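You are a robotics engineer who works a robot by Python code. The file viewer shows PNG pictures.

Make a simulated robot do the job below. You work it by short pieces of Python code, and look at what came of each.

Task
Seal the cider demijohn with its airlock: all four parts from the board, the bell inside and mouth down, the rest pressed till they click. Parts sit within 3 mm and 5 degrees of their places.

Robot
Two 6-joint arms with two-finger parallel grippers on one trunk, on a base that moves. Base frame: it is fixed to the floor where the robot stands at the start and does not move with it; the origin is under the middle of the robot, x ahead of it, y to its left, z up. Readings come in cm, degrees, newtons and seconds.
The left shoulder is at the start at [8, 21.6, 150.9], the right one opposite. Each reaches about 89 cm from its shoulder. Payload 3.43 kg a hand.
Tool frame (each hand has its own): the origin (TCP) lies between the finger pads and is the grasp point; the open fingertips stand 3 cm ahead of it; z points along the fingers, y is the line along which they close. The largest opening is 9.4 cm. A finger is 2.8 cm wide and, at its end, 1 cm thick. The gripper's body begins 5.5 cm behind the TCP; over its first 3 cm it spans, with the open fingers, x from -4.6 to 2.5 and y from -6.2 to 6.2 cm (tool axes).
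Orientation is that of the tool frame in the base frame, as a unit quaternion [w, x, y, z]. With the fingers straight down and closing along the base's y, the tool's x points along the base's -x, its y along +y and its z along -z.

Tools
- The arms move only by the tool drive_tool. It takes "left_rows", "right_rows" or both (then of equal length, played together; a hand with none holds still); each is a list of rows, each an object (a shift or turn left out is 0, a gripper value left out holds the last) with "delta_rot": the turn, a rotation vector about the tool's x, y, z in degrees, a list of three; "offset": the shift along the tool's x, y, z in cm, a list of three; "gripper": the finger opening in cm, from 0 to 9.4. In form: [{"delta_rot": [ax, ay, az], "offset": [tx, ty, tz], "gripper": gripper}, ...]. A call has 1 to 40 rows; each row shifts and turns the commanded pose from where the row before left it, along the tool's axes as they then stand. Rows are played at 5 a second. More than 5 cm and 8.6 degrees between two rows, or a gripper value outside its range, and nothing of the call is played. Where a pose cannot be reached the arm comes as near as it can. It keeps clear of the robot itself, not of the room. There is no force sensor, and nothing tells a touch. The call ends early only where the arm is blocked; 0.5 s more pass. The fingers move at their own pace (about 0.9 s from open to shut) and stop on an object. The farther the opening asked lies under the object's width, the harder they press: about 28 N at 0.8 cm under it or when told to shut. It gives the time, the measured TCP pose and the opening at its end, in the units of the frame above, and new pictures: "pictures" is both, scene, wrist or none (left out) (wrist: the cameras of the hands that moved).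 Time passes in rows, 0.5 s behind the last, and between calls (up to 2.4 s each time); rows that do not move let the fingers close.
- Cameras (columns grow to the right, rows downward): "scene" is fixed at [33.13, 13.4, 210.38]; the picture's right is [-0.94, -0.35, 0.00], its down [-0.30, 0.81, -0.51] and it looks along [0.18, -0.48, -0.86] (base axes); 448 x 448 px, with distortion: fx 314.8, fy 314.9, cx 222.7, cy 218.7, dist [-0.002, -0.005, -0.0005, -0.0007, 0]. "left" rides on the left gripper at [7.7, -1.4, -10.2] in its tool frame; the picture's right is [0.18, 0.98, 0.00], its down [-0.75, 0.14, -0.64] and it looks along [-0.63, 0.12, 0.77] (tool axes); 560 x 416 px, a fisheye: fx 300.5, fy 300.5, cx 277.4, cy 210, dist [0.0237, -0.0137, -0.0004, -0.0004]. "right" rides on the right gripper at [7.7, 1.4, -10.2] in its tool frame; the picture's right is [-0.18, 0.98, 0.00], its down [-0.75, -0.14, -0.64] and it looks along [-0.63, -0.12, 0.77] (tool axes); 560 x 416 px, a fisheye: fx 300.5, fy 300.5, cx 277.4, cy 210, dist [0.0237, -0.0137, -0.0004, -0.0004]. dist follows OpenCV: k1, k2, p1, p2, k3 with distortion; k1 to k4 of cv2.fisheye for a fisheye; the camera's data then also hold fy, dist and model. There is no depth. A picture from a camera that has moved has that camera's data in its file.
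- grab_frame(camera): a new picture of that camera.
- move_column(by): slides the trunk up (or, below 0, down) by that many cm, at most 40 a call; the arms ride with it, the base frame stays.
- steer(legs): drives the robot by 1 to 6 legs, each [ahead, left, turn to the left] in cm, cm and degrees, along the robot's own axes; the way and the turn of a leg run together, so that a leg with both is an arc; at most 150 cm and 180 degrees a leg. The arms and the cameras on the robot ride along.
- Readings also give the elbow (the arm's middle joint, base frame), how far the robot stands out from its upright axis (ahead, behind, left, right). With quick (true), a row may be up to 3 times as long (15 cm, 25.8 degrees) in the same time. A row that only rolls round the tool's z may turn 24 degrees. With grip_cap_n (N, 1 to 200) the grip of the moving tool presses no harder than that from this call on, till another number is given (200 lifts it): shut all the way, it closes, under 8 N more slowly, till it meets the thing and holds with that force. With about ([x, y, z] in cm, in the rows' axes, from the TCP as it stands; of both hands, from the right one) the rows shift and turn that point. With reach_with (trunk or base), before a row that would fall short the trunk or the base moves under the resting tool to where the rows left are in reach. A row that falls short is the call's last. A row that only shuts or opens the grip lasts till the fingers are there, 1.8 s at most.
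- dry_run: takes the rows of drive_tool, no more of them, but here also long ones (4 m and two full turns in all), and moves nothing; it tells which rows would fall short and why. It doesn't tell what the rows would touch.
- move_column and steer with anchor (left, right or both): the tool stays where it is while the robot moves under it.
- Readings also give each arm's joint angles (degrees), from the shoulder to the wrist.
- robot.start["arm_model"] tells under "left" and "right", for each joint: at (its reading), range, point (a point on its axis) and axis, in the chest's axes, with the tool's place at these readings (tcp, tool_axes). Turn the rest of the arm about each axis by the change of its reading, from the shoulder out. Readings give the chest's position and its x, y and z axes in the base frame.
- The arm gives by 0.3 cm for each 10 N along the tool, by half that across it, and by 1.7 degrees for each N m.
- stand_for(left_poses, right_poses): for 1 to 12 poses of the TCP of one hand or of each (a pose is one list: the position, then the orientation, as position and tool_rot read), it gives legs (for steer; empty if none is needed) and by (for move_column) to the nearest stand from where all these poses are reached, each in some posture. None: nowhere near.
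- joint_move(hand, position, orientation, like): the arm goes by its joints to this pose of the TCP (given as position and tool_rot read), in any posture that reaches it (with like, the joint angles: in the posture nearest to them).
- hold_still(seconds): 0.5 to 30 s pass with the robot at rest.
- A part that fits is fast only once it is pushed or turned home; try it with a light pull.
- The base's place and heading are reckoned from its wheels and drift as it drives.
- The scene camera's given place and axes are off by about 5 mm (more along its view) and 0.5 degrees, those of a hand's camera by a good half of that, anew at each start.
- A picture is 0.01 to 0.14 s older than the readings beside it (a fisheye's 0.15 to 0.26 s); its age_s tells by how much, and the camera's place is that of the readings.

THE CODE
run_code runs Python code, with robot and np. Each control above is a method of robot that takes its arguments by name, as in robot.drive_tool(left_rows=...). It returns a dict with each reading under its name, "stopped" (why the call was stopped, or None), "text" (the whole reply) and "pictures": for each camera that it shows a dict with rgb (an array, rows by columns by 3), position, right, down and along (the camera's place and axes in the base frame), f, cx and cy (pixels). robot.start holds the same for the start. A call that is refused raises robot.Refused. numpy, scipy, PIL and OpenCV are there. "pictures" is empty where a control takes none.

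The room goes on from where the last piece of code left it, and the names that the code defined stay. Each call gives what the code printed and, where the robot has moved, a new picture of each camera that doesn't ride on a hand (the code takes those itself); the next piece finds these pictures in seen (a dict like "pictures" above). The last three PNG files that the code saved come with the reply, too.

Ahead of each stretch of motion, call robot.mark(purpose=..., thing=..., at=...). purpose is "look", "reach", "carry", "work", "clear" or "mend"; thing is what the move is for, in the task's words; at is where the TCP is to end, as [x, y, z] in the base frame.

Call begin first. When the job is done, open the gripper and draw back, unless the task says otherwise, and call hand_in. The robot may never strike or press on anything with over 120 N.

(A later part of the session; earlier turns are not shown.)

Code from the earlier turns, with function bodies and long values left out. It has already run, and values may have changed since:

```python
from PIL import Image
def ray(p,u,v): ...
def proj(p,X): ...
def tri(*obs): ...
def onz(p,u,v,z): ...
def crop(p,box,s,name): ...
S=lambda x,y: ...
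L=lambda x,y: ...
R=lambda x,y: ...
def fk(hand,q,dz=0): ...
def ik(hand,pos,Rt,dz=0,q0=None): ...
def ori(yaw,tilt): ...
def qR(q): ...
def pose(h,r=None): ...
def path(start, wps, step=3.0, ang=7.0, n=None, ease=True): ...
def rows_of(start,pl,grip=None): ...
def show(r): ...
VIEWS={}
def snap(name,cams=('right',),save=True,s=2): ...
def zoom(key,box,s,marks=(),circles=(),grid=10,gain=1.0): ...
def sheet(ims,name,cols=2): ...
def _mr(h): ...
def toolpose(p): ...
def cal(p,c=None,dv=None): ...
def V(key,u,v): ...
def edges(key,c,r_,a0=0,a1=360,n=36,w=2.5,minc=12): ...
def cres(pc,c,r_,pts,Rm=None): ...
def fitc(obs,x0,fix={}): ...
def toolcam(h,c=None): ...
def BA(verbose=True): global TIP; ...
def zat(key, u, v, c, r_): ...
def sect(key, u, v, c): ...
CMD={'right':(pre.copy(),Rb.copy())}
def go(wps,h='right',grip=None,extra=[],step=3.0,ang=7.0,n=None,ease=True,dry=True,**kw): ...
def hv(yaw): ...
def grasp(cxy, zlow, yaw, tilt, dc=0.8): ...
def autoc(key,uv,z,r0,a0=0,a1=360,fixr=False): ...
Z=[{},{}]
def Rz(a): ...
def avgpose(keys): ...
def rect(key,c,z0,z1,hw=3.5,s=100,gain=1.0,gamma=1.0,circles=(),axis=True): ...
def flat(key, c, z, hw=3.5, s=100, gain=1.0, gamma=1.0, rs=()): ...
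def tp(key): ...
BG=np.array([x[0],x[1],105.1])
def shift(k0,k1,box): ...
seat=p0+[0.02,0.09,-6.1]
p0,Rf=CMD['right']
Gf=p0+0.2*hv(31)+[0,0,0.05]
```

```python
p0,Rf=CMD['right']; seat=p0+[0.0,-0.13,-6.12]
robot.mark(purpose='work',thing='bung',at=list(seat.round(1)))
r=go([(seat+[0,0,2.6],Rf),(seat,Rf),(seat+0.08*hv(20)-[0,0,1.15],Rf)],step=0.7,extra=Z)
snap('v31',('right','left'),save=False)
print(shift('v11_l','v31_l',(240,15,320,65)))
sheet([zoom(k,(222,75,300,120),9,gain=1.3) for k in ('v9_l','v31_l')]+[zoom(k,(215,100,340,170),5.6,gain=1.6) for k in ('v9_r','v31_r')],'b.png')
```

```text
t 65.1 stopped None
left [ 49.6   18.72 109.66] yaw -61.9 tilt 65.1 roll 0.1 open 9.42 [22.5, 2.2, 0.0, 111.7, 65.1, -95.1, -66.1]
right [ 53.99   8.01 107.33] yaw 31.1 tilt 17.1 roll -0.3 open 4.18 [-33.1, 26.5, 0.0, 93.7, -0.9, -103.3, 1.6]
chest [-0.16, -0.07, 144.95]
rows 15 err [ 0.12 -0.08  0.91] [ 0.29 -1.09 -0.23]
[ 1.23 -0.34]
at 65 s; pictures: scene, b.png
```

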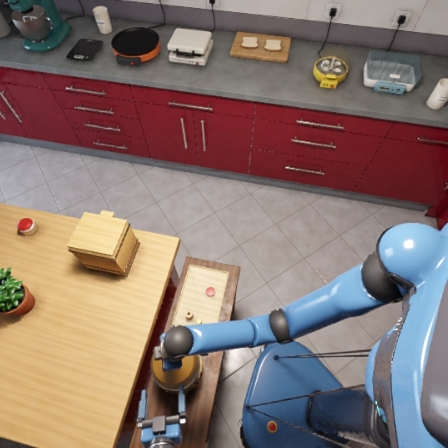

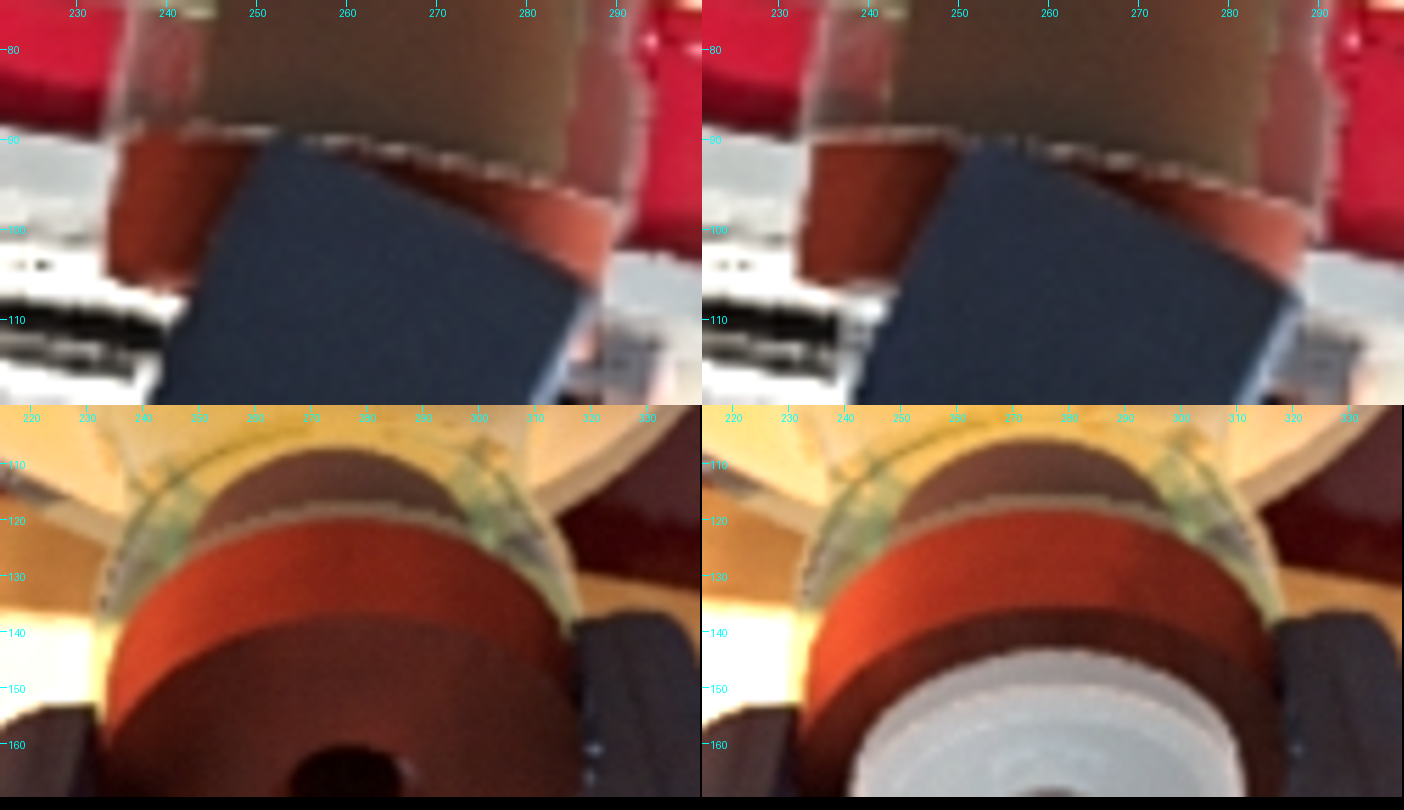

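```python
print(seat)
r=go([(seat-[0,0,0.2],Rf),(seat+[0,0,0.05],Rf)],n=5,extra=Z+[{}])
snap('v32',('right','left'),save=False)
print(shift('v11_l','v32_l',(240,15,320,65)))
sheet([zoom(k,(222,75,300,120),9,gain=1.3) for k in ('v10_l','v32_l')]+[zoom(k,(215,100,340,170),5.6,gain=1.6) for k in ('v10_r','v32_r')],'b.png')
```

```text
[ 53.79143346   8.06300761 107.57      ]
t 66.8 stopped None
left [ 49.74  18.73 109.63] yaw -61.9 tilt 65.3 roll 0.1 open 9.42 [22.5, 2.2, 0.0, 111.8, 65.1, -95.1, -66.0]
right [ 54.02   8.02 107.33] yaw 31.0 tilt 16.3 roll -0.3 open 4.17 [-33.2, 26.7, 0.0, 93.8, -0.9, -104.1, 1.8]
chest [0.11, 0.11, 144.7]
rows 8 err [ 0.23 -0.04 -0.29] [ 0.32 -0.25 -0.09]
[-0.95 -0.06]
at 67 s; pictures: scene, b.png
```

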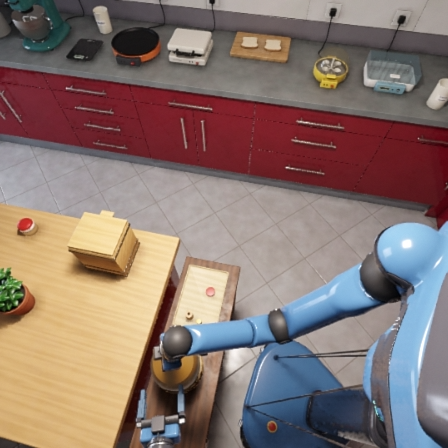

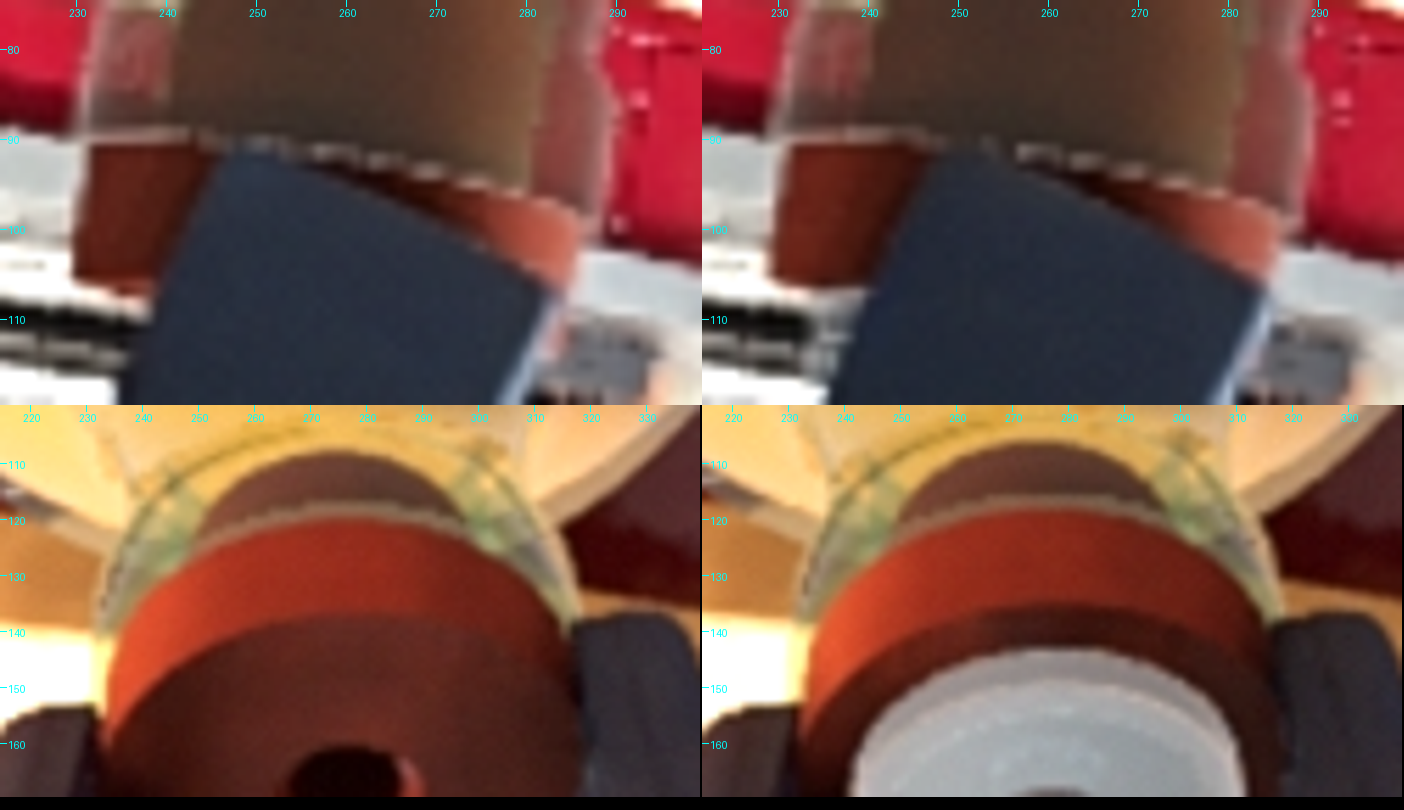

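```python
p0,Rf=CMD['right']
robot.mark(purpose='clear',thing='bung',at=list((p0+[-2,-1.2,6]).round(1)))
r=go([(p0-[0.03,0,0.12],Rf)],n=1,grip=7.0,extra=[{}])
p0,Rf=CMD['right']
BL=np.array([53.95,-10.55,75.68])
Gl=grasp(BL,BL[2]-0.9,10,26,0.45); print(Gl[0])
robot.mark(purpose='reach',thing='bell',at=list(Gl[0].round(1)))
preL=Gl[0]+np.array([-1.5,-0.3,4.5])
r=go([(p0-3.2*hv(31)+[0,0,1.2],ori(31,18)),(p0-6.0*hv(31)+[0.3,-1.5,1.0],ori(29,20)),((48.5,-5,105),ori(20,23)),((50,-10.5,95),ori(12,25)),(preL,Gl[1])],step=3.6,grip=lambda n:[None]*(n-4)+[6.0]*4,extra=Z)
if r:
    snap('v33',('right','left'))
    sheet([zoom(k,(222,70,300,190),7,gain=1.2) for k in ('v11_l','v33_l')],'b.png')
```

```text
t 68.1 stopped None
left [ 49.75  18.76 109.7 ] yaw -61.9 tilt 65.3 roll 0.1 open 9.42 [22.5, 2.2, 0.0, 111.7, 65.1, -95.1, -66.0]
right [ 53.91   7.99 107.41] yaw 31.0 tilt 15.8 roll -0.3 open 6.98 [-33.1, 27.0, 0.0, 93.5, -0.7, -104.7, 1.8]
chest [0.06, -0.04, 144.79]
rows 2 err [ 0.15 -0.07 -0.09] [ 0.31  0.22 -0.09]
[ 53.40664071 -10.6458089   78.06818319]
t 71.5 stopped None
left [ 49.74  18.75 109.71] yaw -61.8 tilt 65.1 roll 0.1 open 9.42 [22.5, 2.2, 0.0, 111.7, 65.1, -95.1, -66.0]
right [ 51.87 -10.85  82.47] yaw 10.3 tilt 26.0 roll 0.2 open 5.98 [-14.5, 2.4, 0.0, 79.9, -2.1, -56.3, 5.0]
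chest [0.03, -0.06, 144.79]
rows 16 err [-0.04  0.1  -0.1 ] [-0.32  0.   -0.17]
at 71 s; pictures: scene, v33_r.png, v33_l.png, b.png
```

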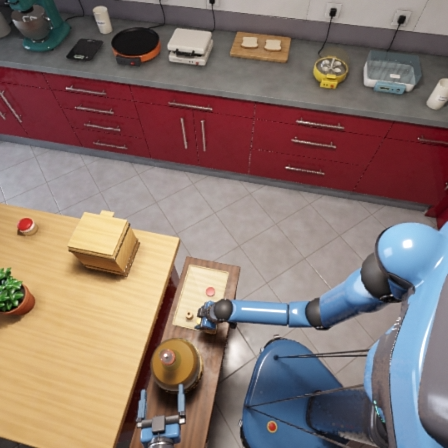

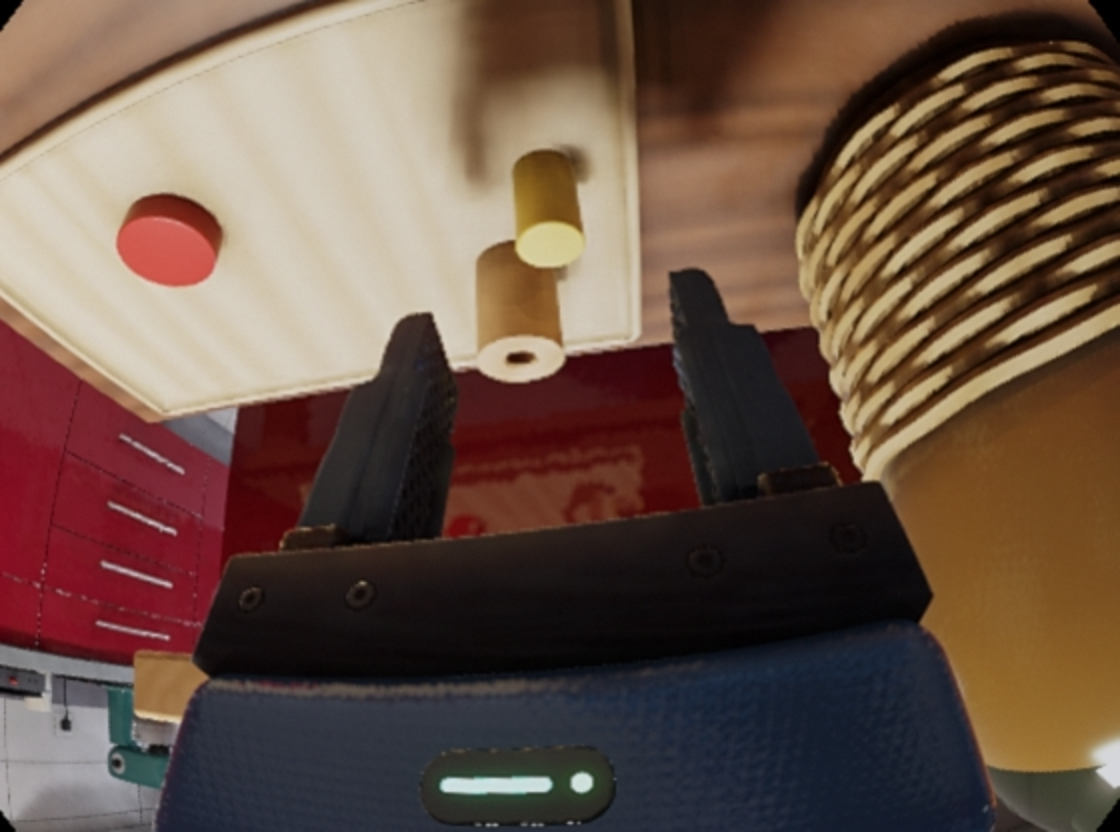

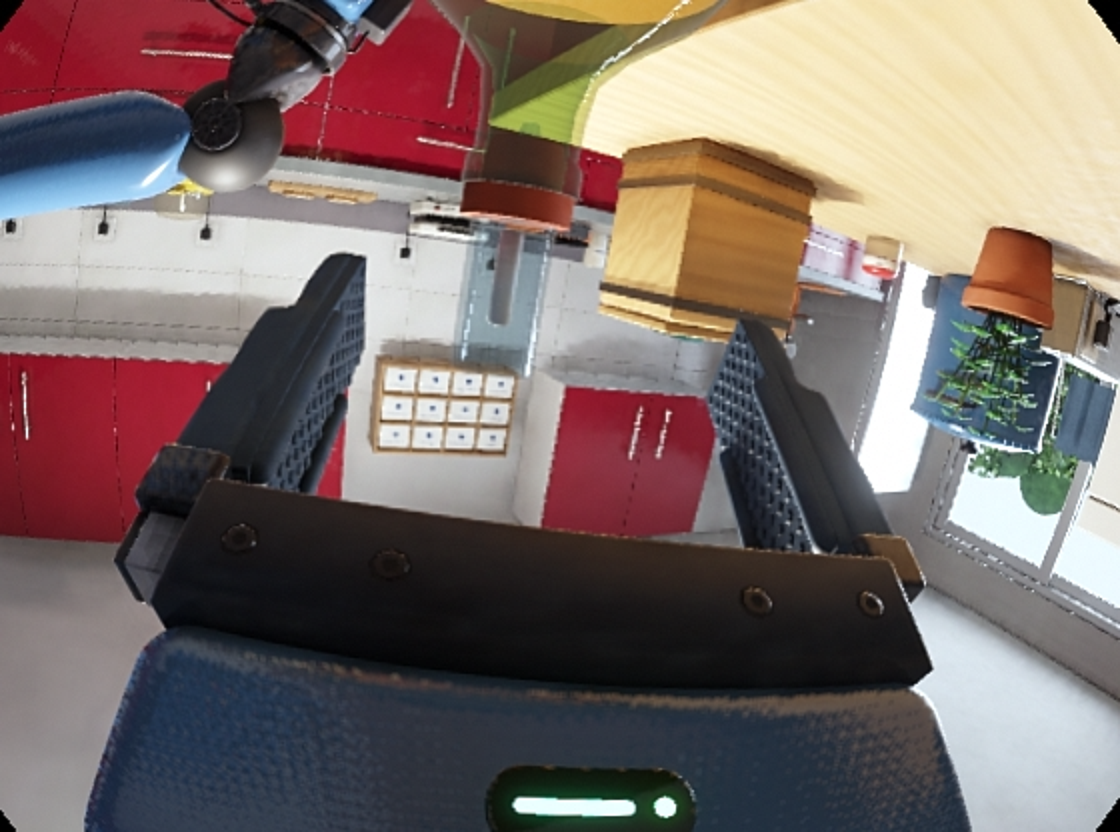

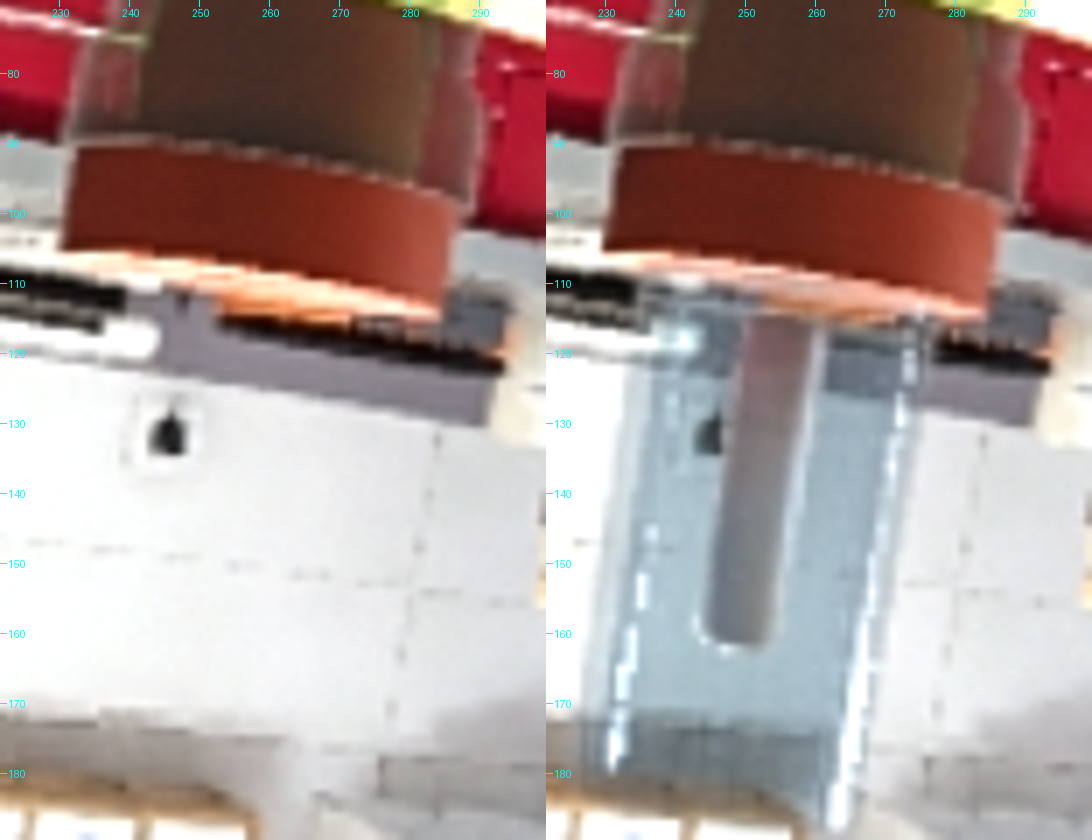

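```python
x,er,e=autoc('v33_r',(275,122),75.68,1.03); print('bell',x,er,len(e))
x11,_,e11=autoc('v11_r',(295.5,33.3),75.68,1.03)
xl,er=fitc([('v33_r',e),('v11_r',e11)],x); print('bell both',xl,er)
print(tri(V('v33_r',*proj(cal(VIEWS['v33_r']),x[:3])[0]),V('v11_r',*proj(cal(VIEWS['v11_r']),x11[:3])[0])))
xc,er,ec=autoc('v33_r',(82.5,124),73.5,2.03); print('cap',xc,er,len(ec))
xc11,_,ec11=autoc('v11_r',(122.8,44.6),73.5,2.03); xc12,_,ec12=autoc('v12_r',(64.5,51),73.5,2.03); print(xc11,xc12)
xc,er=fitc([('v33_r',ec),('v11_r',ec11),('v12_r',ec12)],xc); print('cap all',xc,er)
sheet([rect('v33_r',xl,70,78,hw=2.5,s=100,circles=[(xl[:3],xl[3]),([xl[0],xl[1],72.6],xl[3])]),rect('v33_r',xc,69,77,hw=2.5,s=100,circles=[(xc[:3],xc[3]),([xc[0],xc[1],72.6],xc[3])]),rect('v33_l',BG,101,113,hw=3,s=67)],'a.png',3)
```

```text
bell [ 54.17 -10.48  75.68   1.08] 0.38 34
bell both [ 53.77 -10.54  76.02   1.03] 0.54
(array([ 53.78, -10.54,  76.02]), [0.03, 0.03])
cap [ 54.67 -24.75  73.5    2.05] 0.19 34
[ 54.51 -24.64  73.5    2.02] [ 54.57 -24.77  73.5    2.04]
cap all [ 54.42 -24.54  73.76   2.01] 0.42
v33_r right of view = [ 0.075 -0.997  0.   ] dist 13.8 cam z 88.06
v33_r right of view = [-0.667 -0.745  0.   ] dist 19.4 cam z 88.06
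v33_l right of view = [-0.883 -0.47   0.   ] dist 23.9 cam z 106.73
at 71 s; pictures: a.png
```

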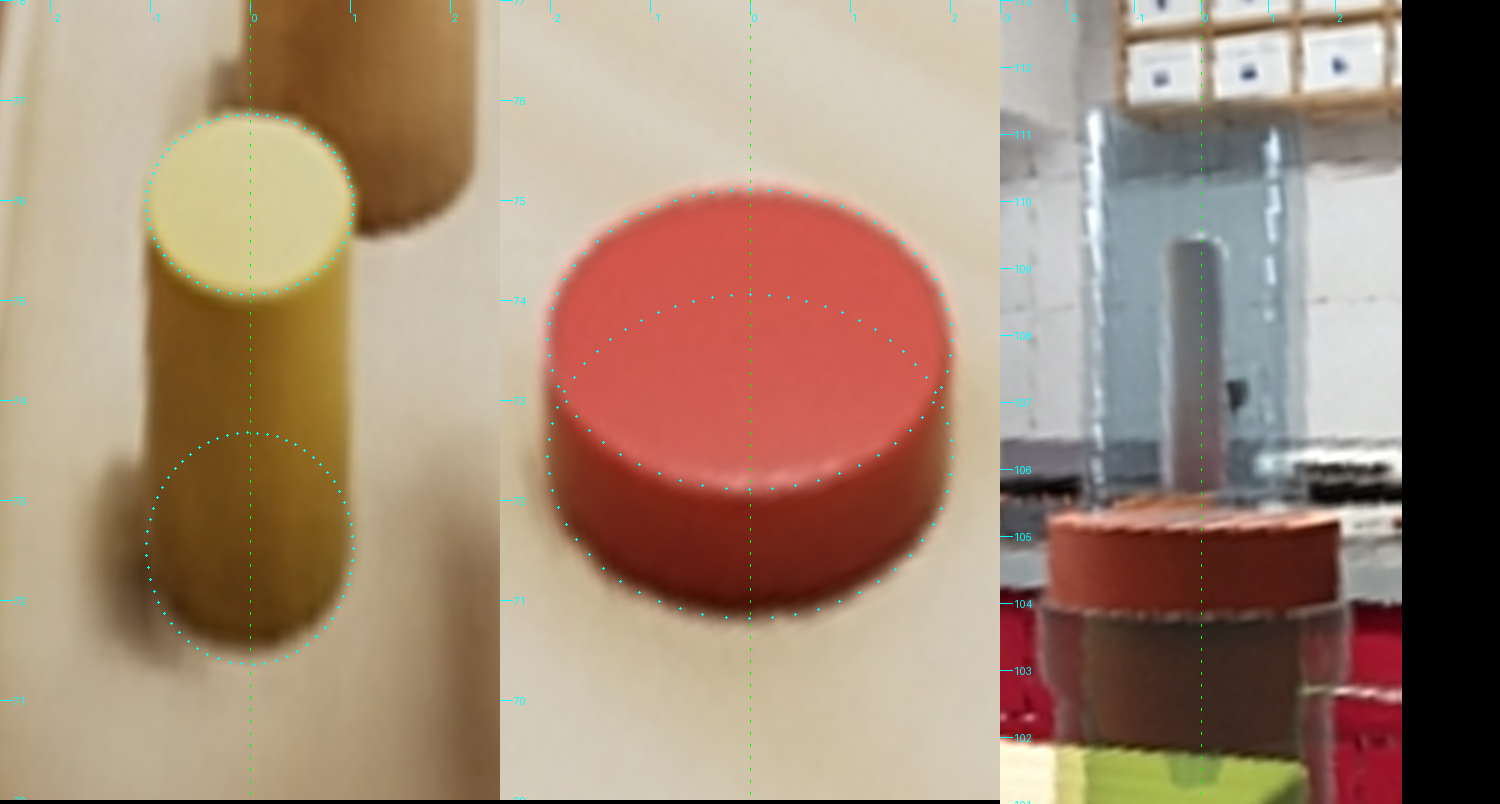

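```python
BL=np.array([53.82,-10.53,75.98])
CMD['right']=(CMD['right'][0]+np.array([0.05,0.03,-0.12]),CMD['right'][1])
Gl=grasp(BL,BL[2]-0.92,10,26,0.5); print(Gl[0])
r=go([Gl],step=1.3,grip=lambda n:[None]*(n-2)+[5.0,4.4],extra=Z)
snap('v34',('right',))
x,er,e=autoc('v34_r',tuple(proj(cal(VIEWS['v34_r']),BL)[0]),75.98,1.03); print('bell',x,er,len(e),fitc([('v34_r',e)],x,{3:1.04}))
T,Rm=tp('v34_r'); print('corner',T+Rm@np.array([1.36,0,3]), 'in tool',Rm.T@(x[:3]-T))
sheet([rect('v34_r',BL,71,79,hw=4,s=90,circles=[(BL,1.03)])],'a.png')
```

```text
[ 53.22740033 -10.63449131  78.34818319]
t 72.7 stopped None
left [ 49.75  18.75 109.71] yaw -61.8 tilt 65.1 roll 0.1 open 9.42 [22.5, 2.2, 0.0, 111.7, 65.1, -95.1, -66.0]
right [ 53.38 -10.64  78.37] yaw 9.9 tilt 26.1 roll 0.2 open 4.4 [-14.3, 7.2, 0.0, 66.5, -2.4, -47.7, 5.8]
chest [0.05, -0.06, 144.79]
rows 6 err [ 0.15 -0.01  0.02] [-0.12 -0.11  0.14]
bell [ 53.81 -10.55  75.98   1.02] 0.34 35 (array([ 54.03, -10.54,  75.84,   1.04]), 0.34)
corner [ 53.43725076 -10.63136738  75.05265828] in tool [0.60998156 0.01841519 2.33467412]
v34_r right of view = [ 0.061 -0.998  0.   ] dist 12.4 cam z 84.03
at 73 s; pictures: scene, v34_r.png, a.png
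```

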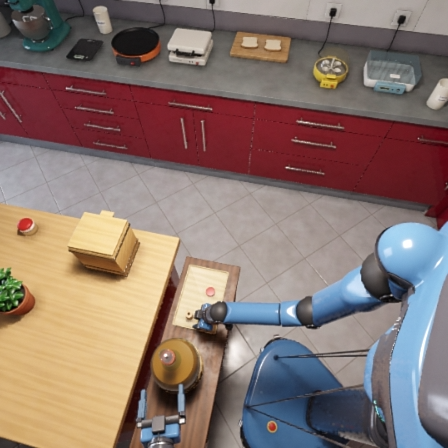

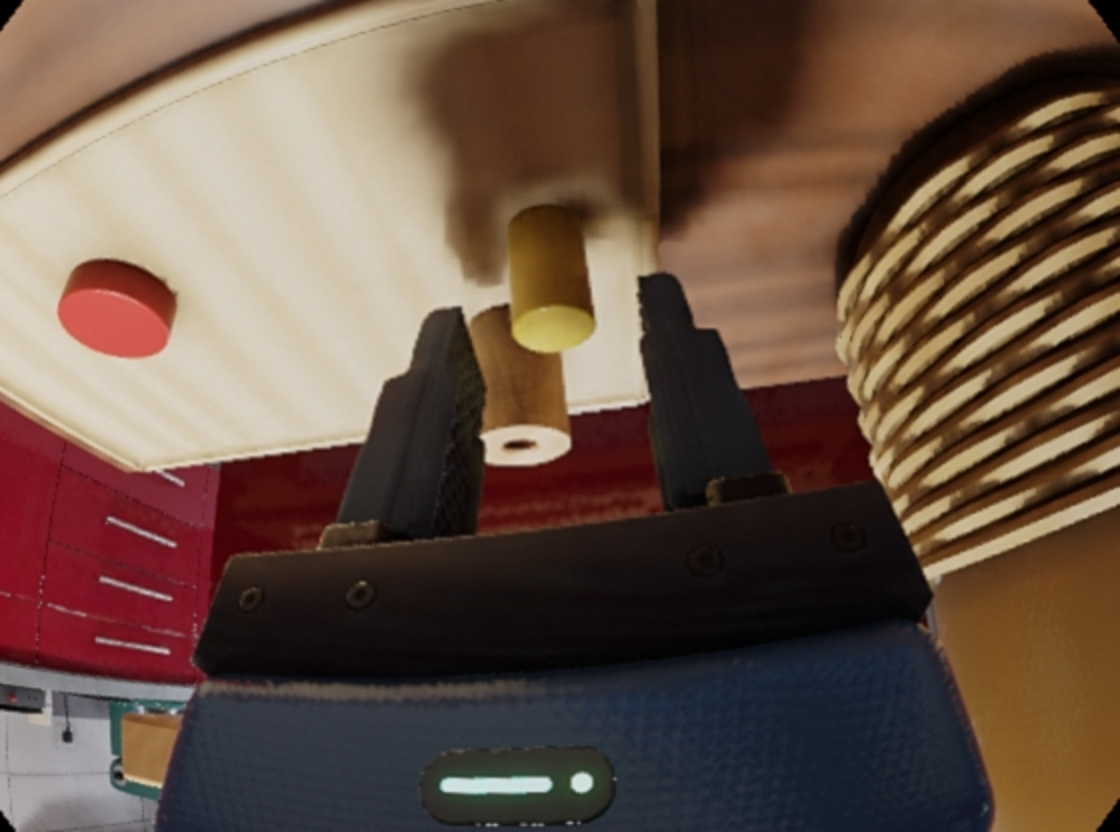

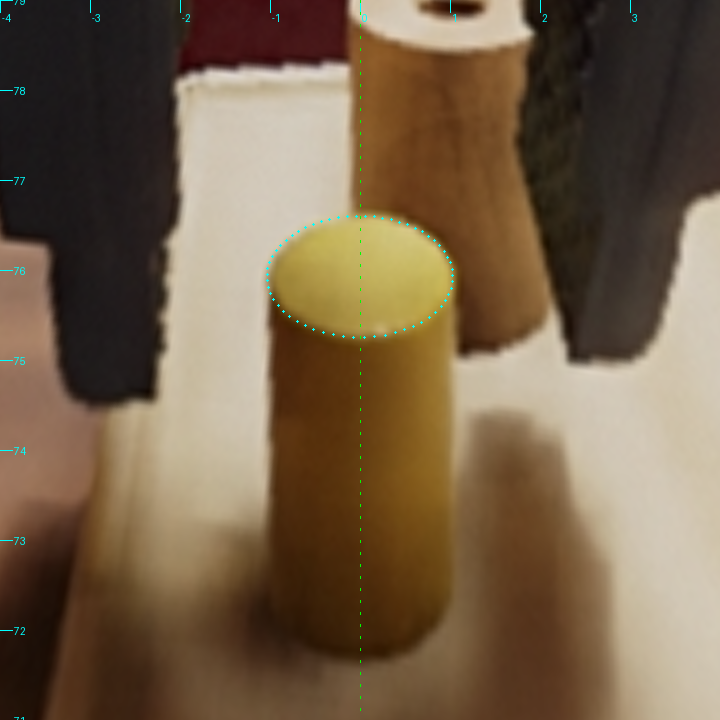

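```python
r=robot.drive_tool(right_rows=[{'gripper':0.0}],grip_cap_n=12); show(r)
snap('v35',('right',),save=False)
x,er,e=autoc('v35_r',tuple(proj(cal(VIEWS['v35_r']),BL)[0]),75.98,1.03); print('bell',x,er,len(e))
T,Rm=tp('v35_r'); hl=Rm.T@(x[:3]-T); print(hl)
sheet([rect('v35_r',BL,71,79,hw=4,s=90,circles=[(BL,1.03)])],'a.png')
```

```text
t 74.5 stopped None
left [ 49.74  18.76 109.71] yaw -61.8 tilt 65.1 roll 0.1 open 9.42 [22.5, 2.2, 0.0, 111.7, 65.1, -95.1, -66.0]
right [ 53.3  -10.59  78.42] yaw 9.8 tilt 26.0 roll 0.2 open 2.05 [-14.4, 7.2, 0.0, 66.5, -2.5, -47.9, 5.9]
chest [0.04, -0.05, 144.79]
bell [ 53.88 -10.58  75.98   1.02] 0.35 27
[ 0.51490007 -0.0563523   2.42715196]
v35_r right of view = [ 0.058 -0.998  0.   ] dist 12.5 cam z 84.09
at 75 s; pictures: scene, a.png
```

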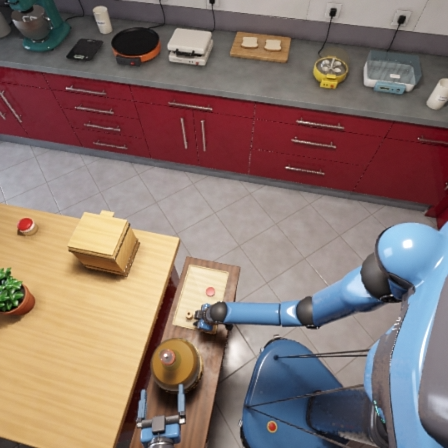

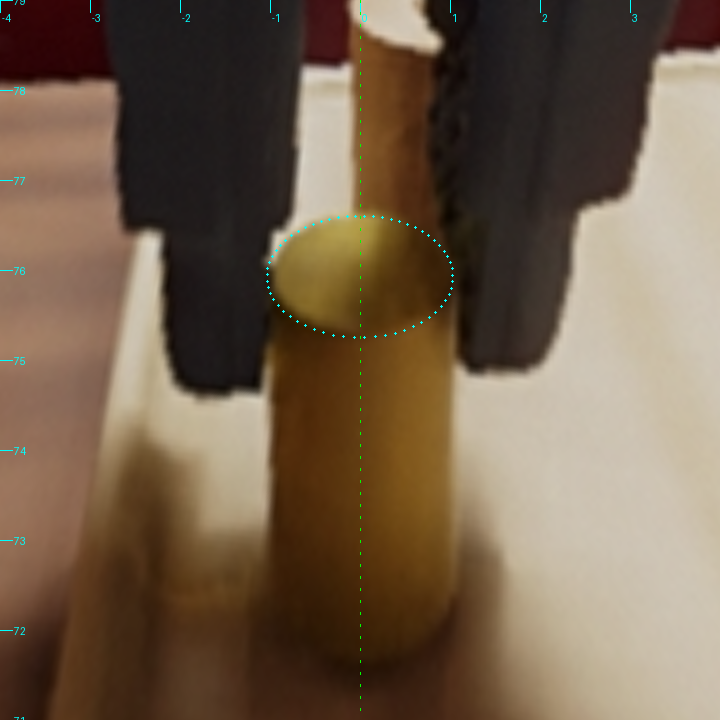

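```python
p0,R1=CMD['right']; Rn=Rz(21)@R1
CUP=np.array([53.97,8.06,111.35])
above=CUP+[0,0,0.85+3.3]-Rn@hl-np.array([0.1,0,0]); print(above)
robot.mark(purpose='carry',thing='bell',at=list((above-[0,0,3.1]).round(1)))
r=go([(p0+[0,-0.2,5.5],R1),((54.5,-10,100),Rz(3)@R1),((55.8,-4,114.5),Rz(11)@R1),((55,3,118.0),Rz(17)@R1),(above,Rn)],step=3.6,extra=Z)
if r:
    snap('v36',('right','left'),save=False)
    sheet([rect('v36_l',CUP,106,117,hw=3,s=95,gamma=.8),rect('v36_r',CUP,105,116,hw=3,s=95,gamma=.9)],'a.png')
    Image.fromarray(VIEWS['v36_r']['rgb']).resize((1120,832)).save('b.png')
```

```text
[ 53.32564377   7.79866026 117.90722707]
t 78.6 stopped None
left [ 49.76  18.72 109.71] yaw -62.0 tilt 65.2 roll 0.1 open 9.42 [22.5, 2.2, 0.0, 111.7, 65.1, -95.1, -66.0]
right [ 53.34   7.95 117.92] yaw 31.1 tilt 26.0 roll -0.0 open 2.01 [-33.4, 29.5, 0.0, 108.8, -1.2, -112.2, 1.7]
chest [-0.07, 0.07, 144.9]
rows 19 err [0.01 0.15 0.01] [ 0.   -0.02 -0.07]
v36_l right of view = [-0.882 -0.471  0.   ] dist 23.9 cam z 106.72
v36_r right of view = [ 0.403 -0.915  0.   ] dist 12.6 cam z 123.56
at 79 s; pictures: scene, a.png, b.png
```

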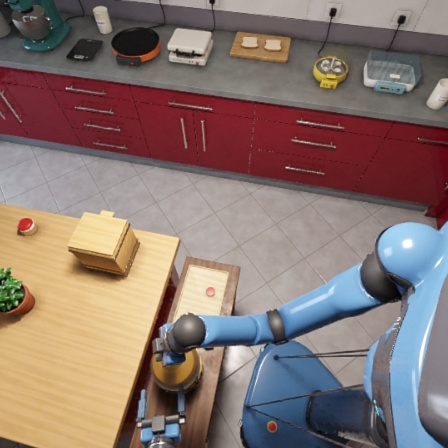

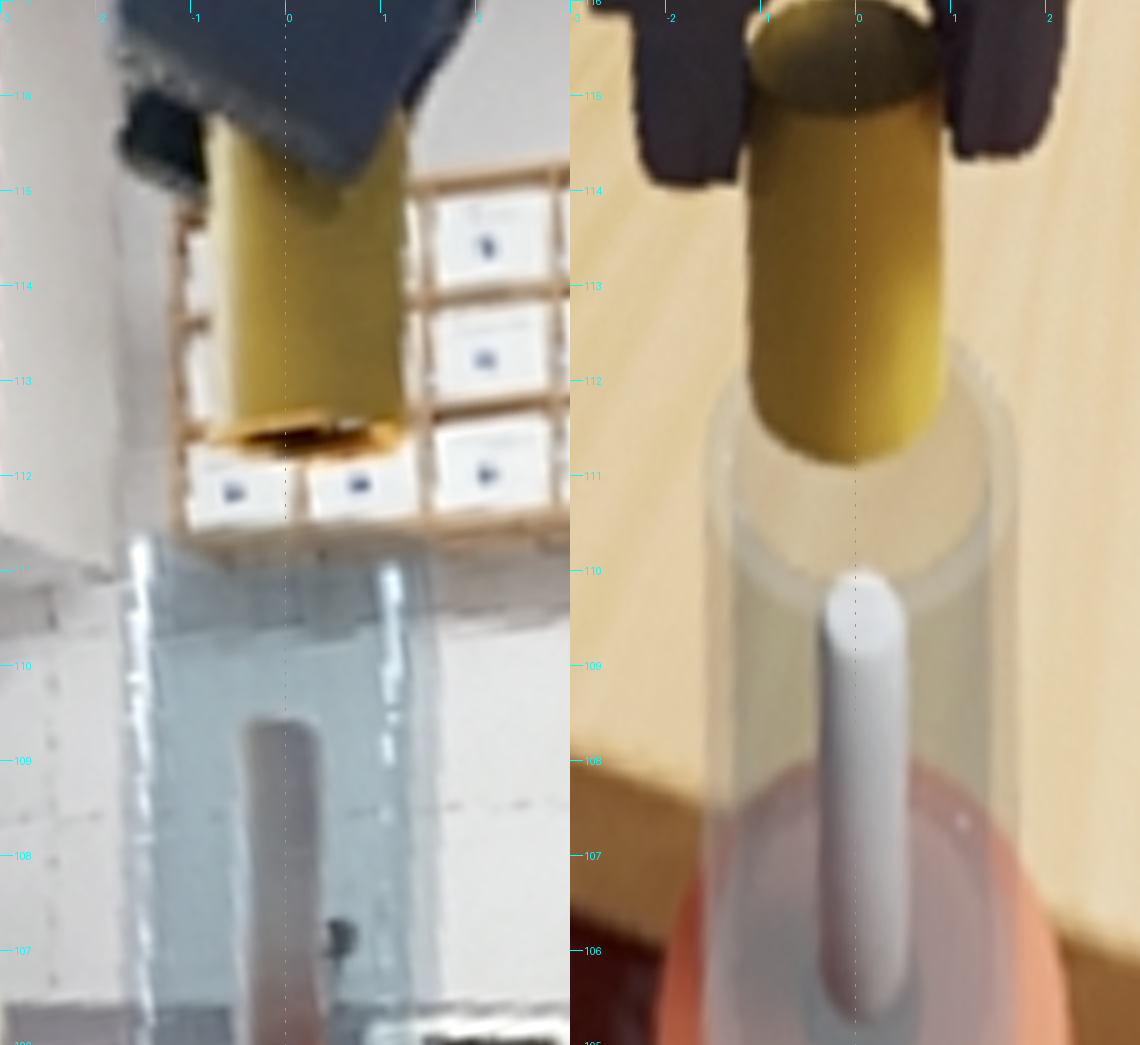

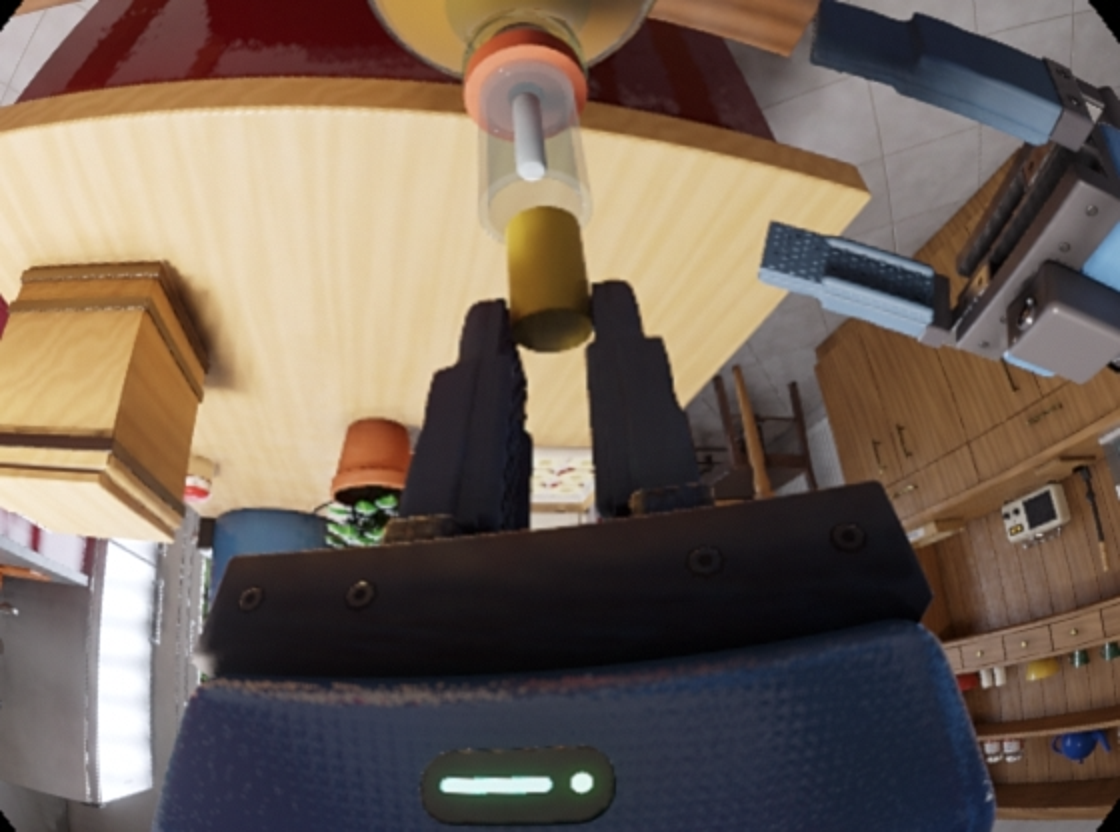

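```python
p0,Rn=CMD['right']; dxy=np.array([0.33,-0.03,0])
r=go([(p0+dxy-[0,0,0.6],Rn),(p0+dxy-[0,0,3.0],Rn)],step=0.6,extra=Z)
snap('v37',('right','left'),save=False)
print(shift('v11_l','v37_l',(240,15,320,65)))
sheet([rect('v37_l',CUP,105,114,hw=3,s=110,gamma=.8),rect('v37_r',CUP,105,114,hw=3,s=110,gamma=.9)],'a.png')
```

```text
t 80.5 stopped None
left [ 49.74  18.76 109.71] yaw -61.9 tilt 65.2 roll 0.0 open 9.42 [22.5, 2.2, 0.0, 111.7, 65.1, -95.1, -66.0]
right [ 53.62   7.89 114.94] yaw 31.0 tilt 26.0 roll -0.1 open 2.01 [-33.1, 26.8, 0.0, 106.7, -1.0, -107.4, 1.5]
chest [-0.08, 0.12, 144.9]
rows 9 err [-0.04  0.12  0.03] [ 0.11  0.01 -0.09]
[-0.01 -0.07]
v37_l right of view = [-0.882 -0.471  0.   ] dist 23.9 cam z 106.72
v37_r right of view = [ 0.413 -0.911  0.   ] dist 12.3 cam z 120.57
at 81 s; pictures: scene, a.png
```

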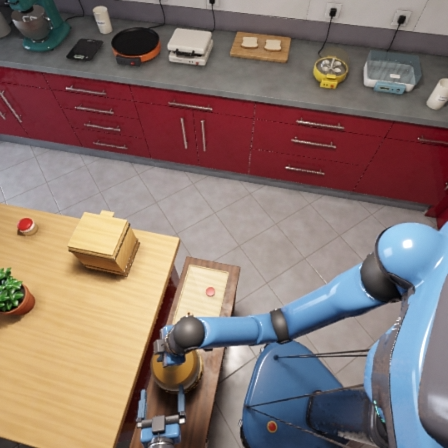

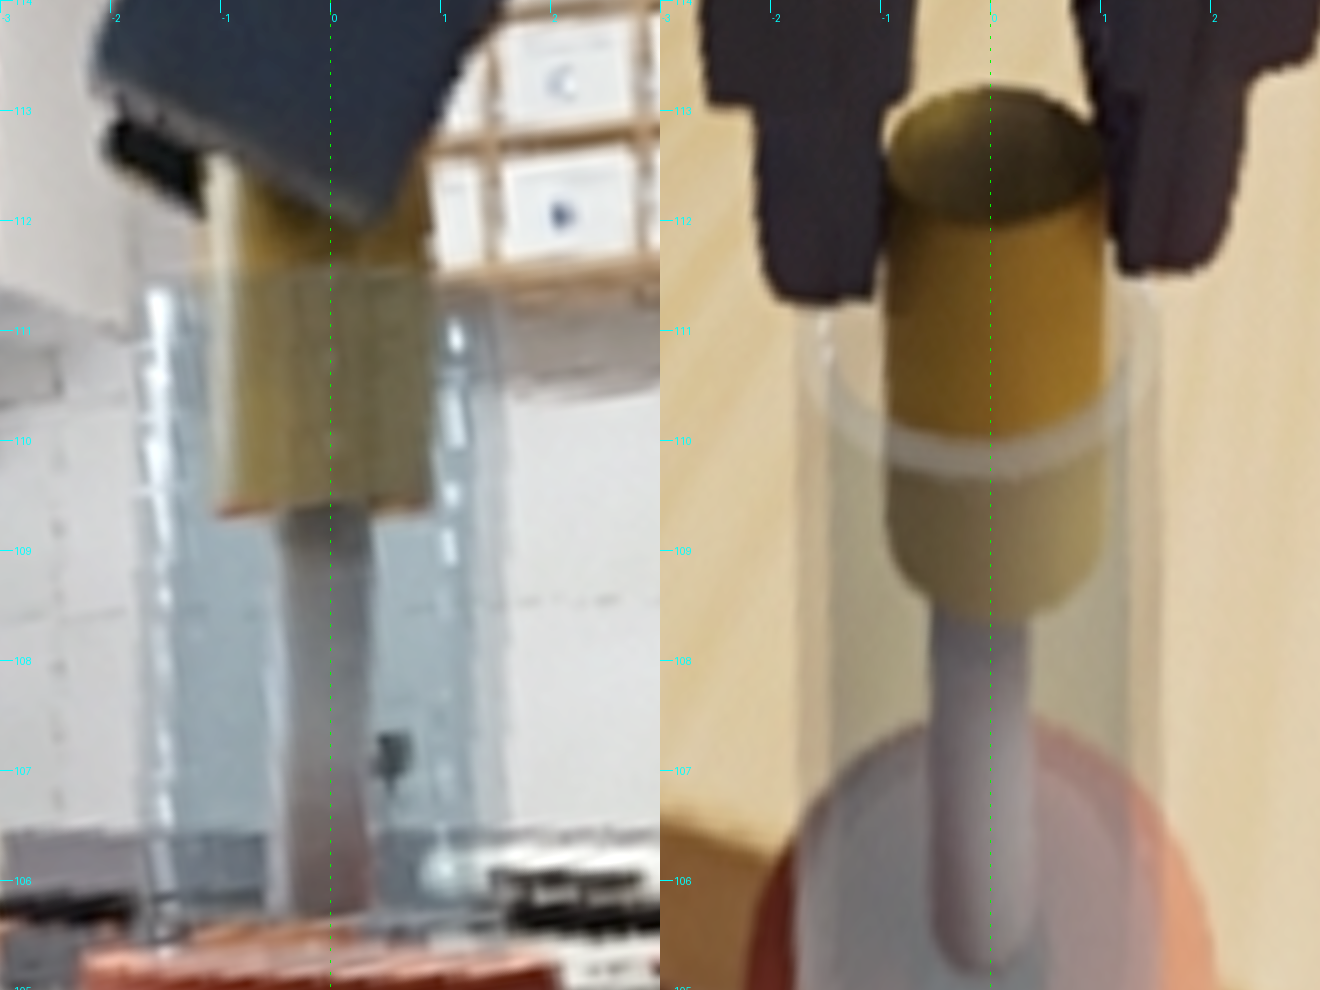

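```python
p0,Rn=CMD['right']
r=go([(p0+[-0.08,0.10,-0.13],Rn)],n=1,extra=Z)
snap('v38',('right','left'),save=False)
sheet([rect('v38_l',CUP,105,114,hw=3,s=110,gamma=.8),rect('v38_r',CUP,105,114,hw=3,s=110,gamma=.9)],'a.png')
```

```text
t 81.2 stopped None
left [ 49.74  18.77 109.71] yaw -61.9 tilt 65.2 roll 0.0 open 9.42 [22.5, 2.2, 0.0, 111.7, 65.1, -95.1, -66.0]
right [ 53.6    7.81 114.72] yaw 31.0 tilt 26.0 roll -0.1 open 2.01 [-33.2, 26.7, 0.0, 106.7, -1.1, -107.3, 1.6]
chest [-0.1, -0.12, 144.87]
rows 3 err [ 0.02 -0.06 -0.06] [ 0.11  0.01 -0.09]
v38_l right of view = [-0.882 -0.471  0.   ] dist 24.0 cam z 106.72
v38_r right of view = [ 0.415 -0.91   0.   ] dist 12.4 cam z 120.41
at 81 s; pictures: scene, a.png
```

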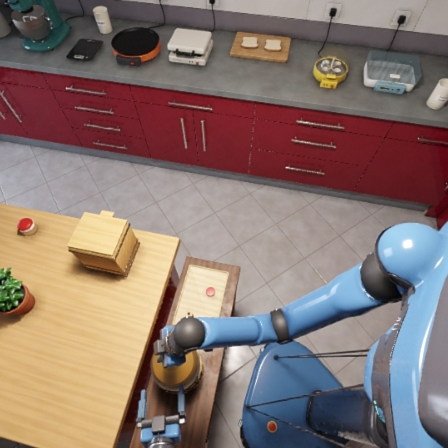

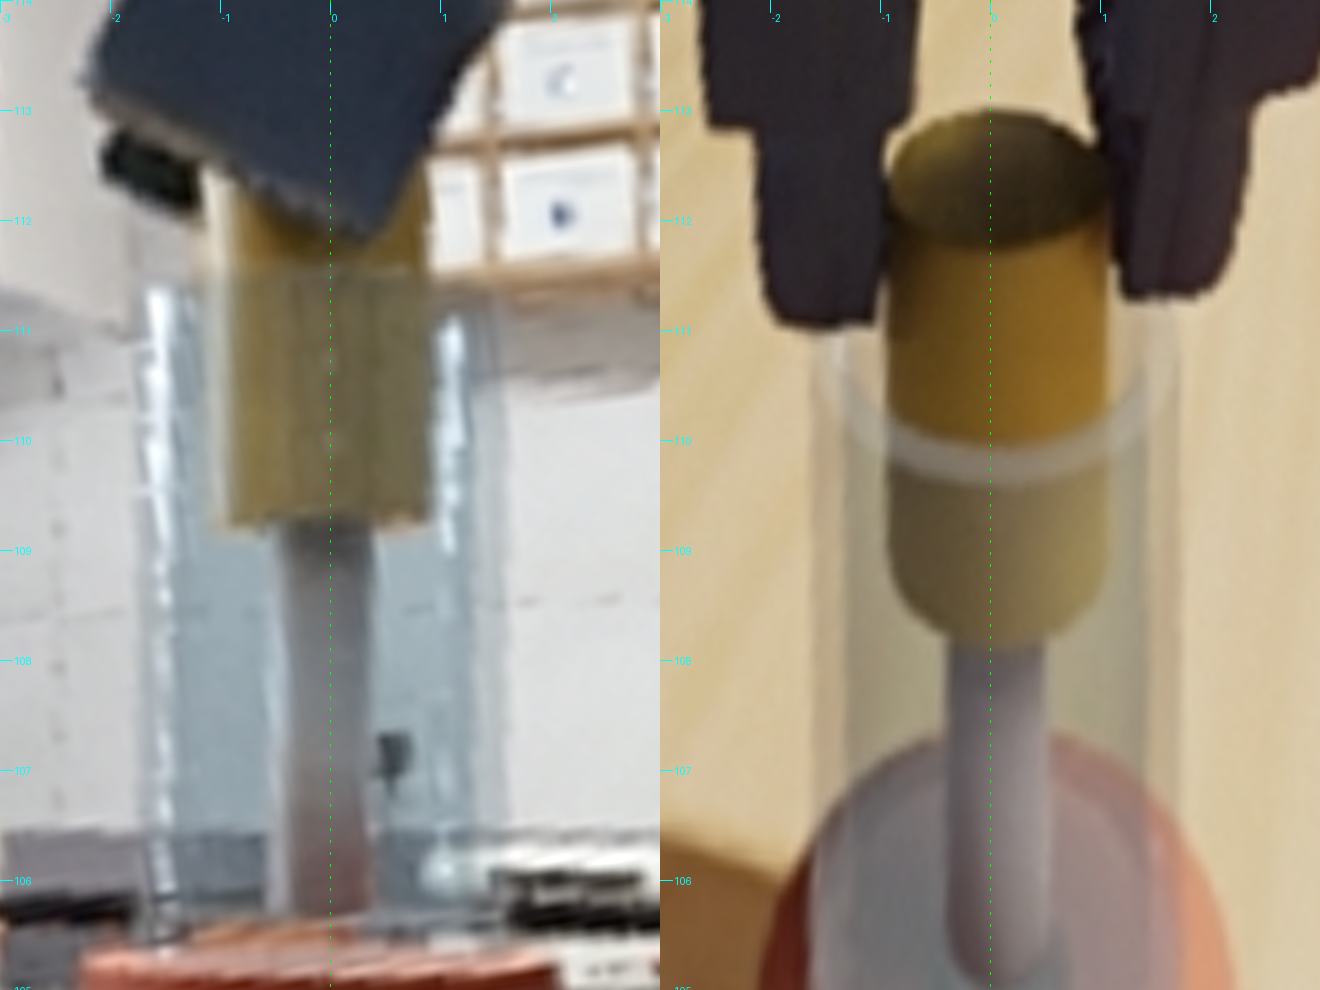

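```python
robot.mark(purpose='clear',thing='bell',at=list((CMD['right'][0]+[0,0,1.5]).round(1)))
r=robot.drive_tool(right_rows=[{'gripper':3.6},{}],grip_cap_n=200); show(r)
snap('v39',('right','left'),save=False)
sheet([rect('v39_l',CUP,104,113,hw=3,s=110,gamma=.8),rect('v39_r',CUP,104,113,hw=3,s=110,gamma=.9)],'a.png')
```

```text
t 82.2 stopped None
left [ 49.74  18.76 109.71] yaw -61.9 tilt 65.2 roll 0.0 open 9.42 [22.5, 2.2, 0.0, 111.7, 65.1, -95.1, -66.0]
right [ 53.64   7.94 114.78] yaw 31.0 tilt 26.0 roll -0.1 open 3.63 [-33.2, 26.8, 0.0, 106.6, -1.0, -107.3, 1.6]
chest [-0.1, -0.13, 144.87]
v39_l right of view = [-0.882 -0.471  0.   ] dist 24.0 cam z 106.72
v39_r right of view = [ 0.411 -0.912  0.   ] dist 12.3 cam z 120.47
at 82 s; pictures: scene, a.png
```

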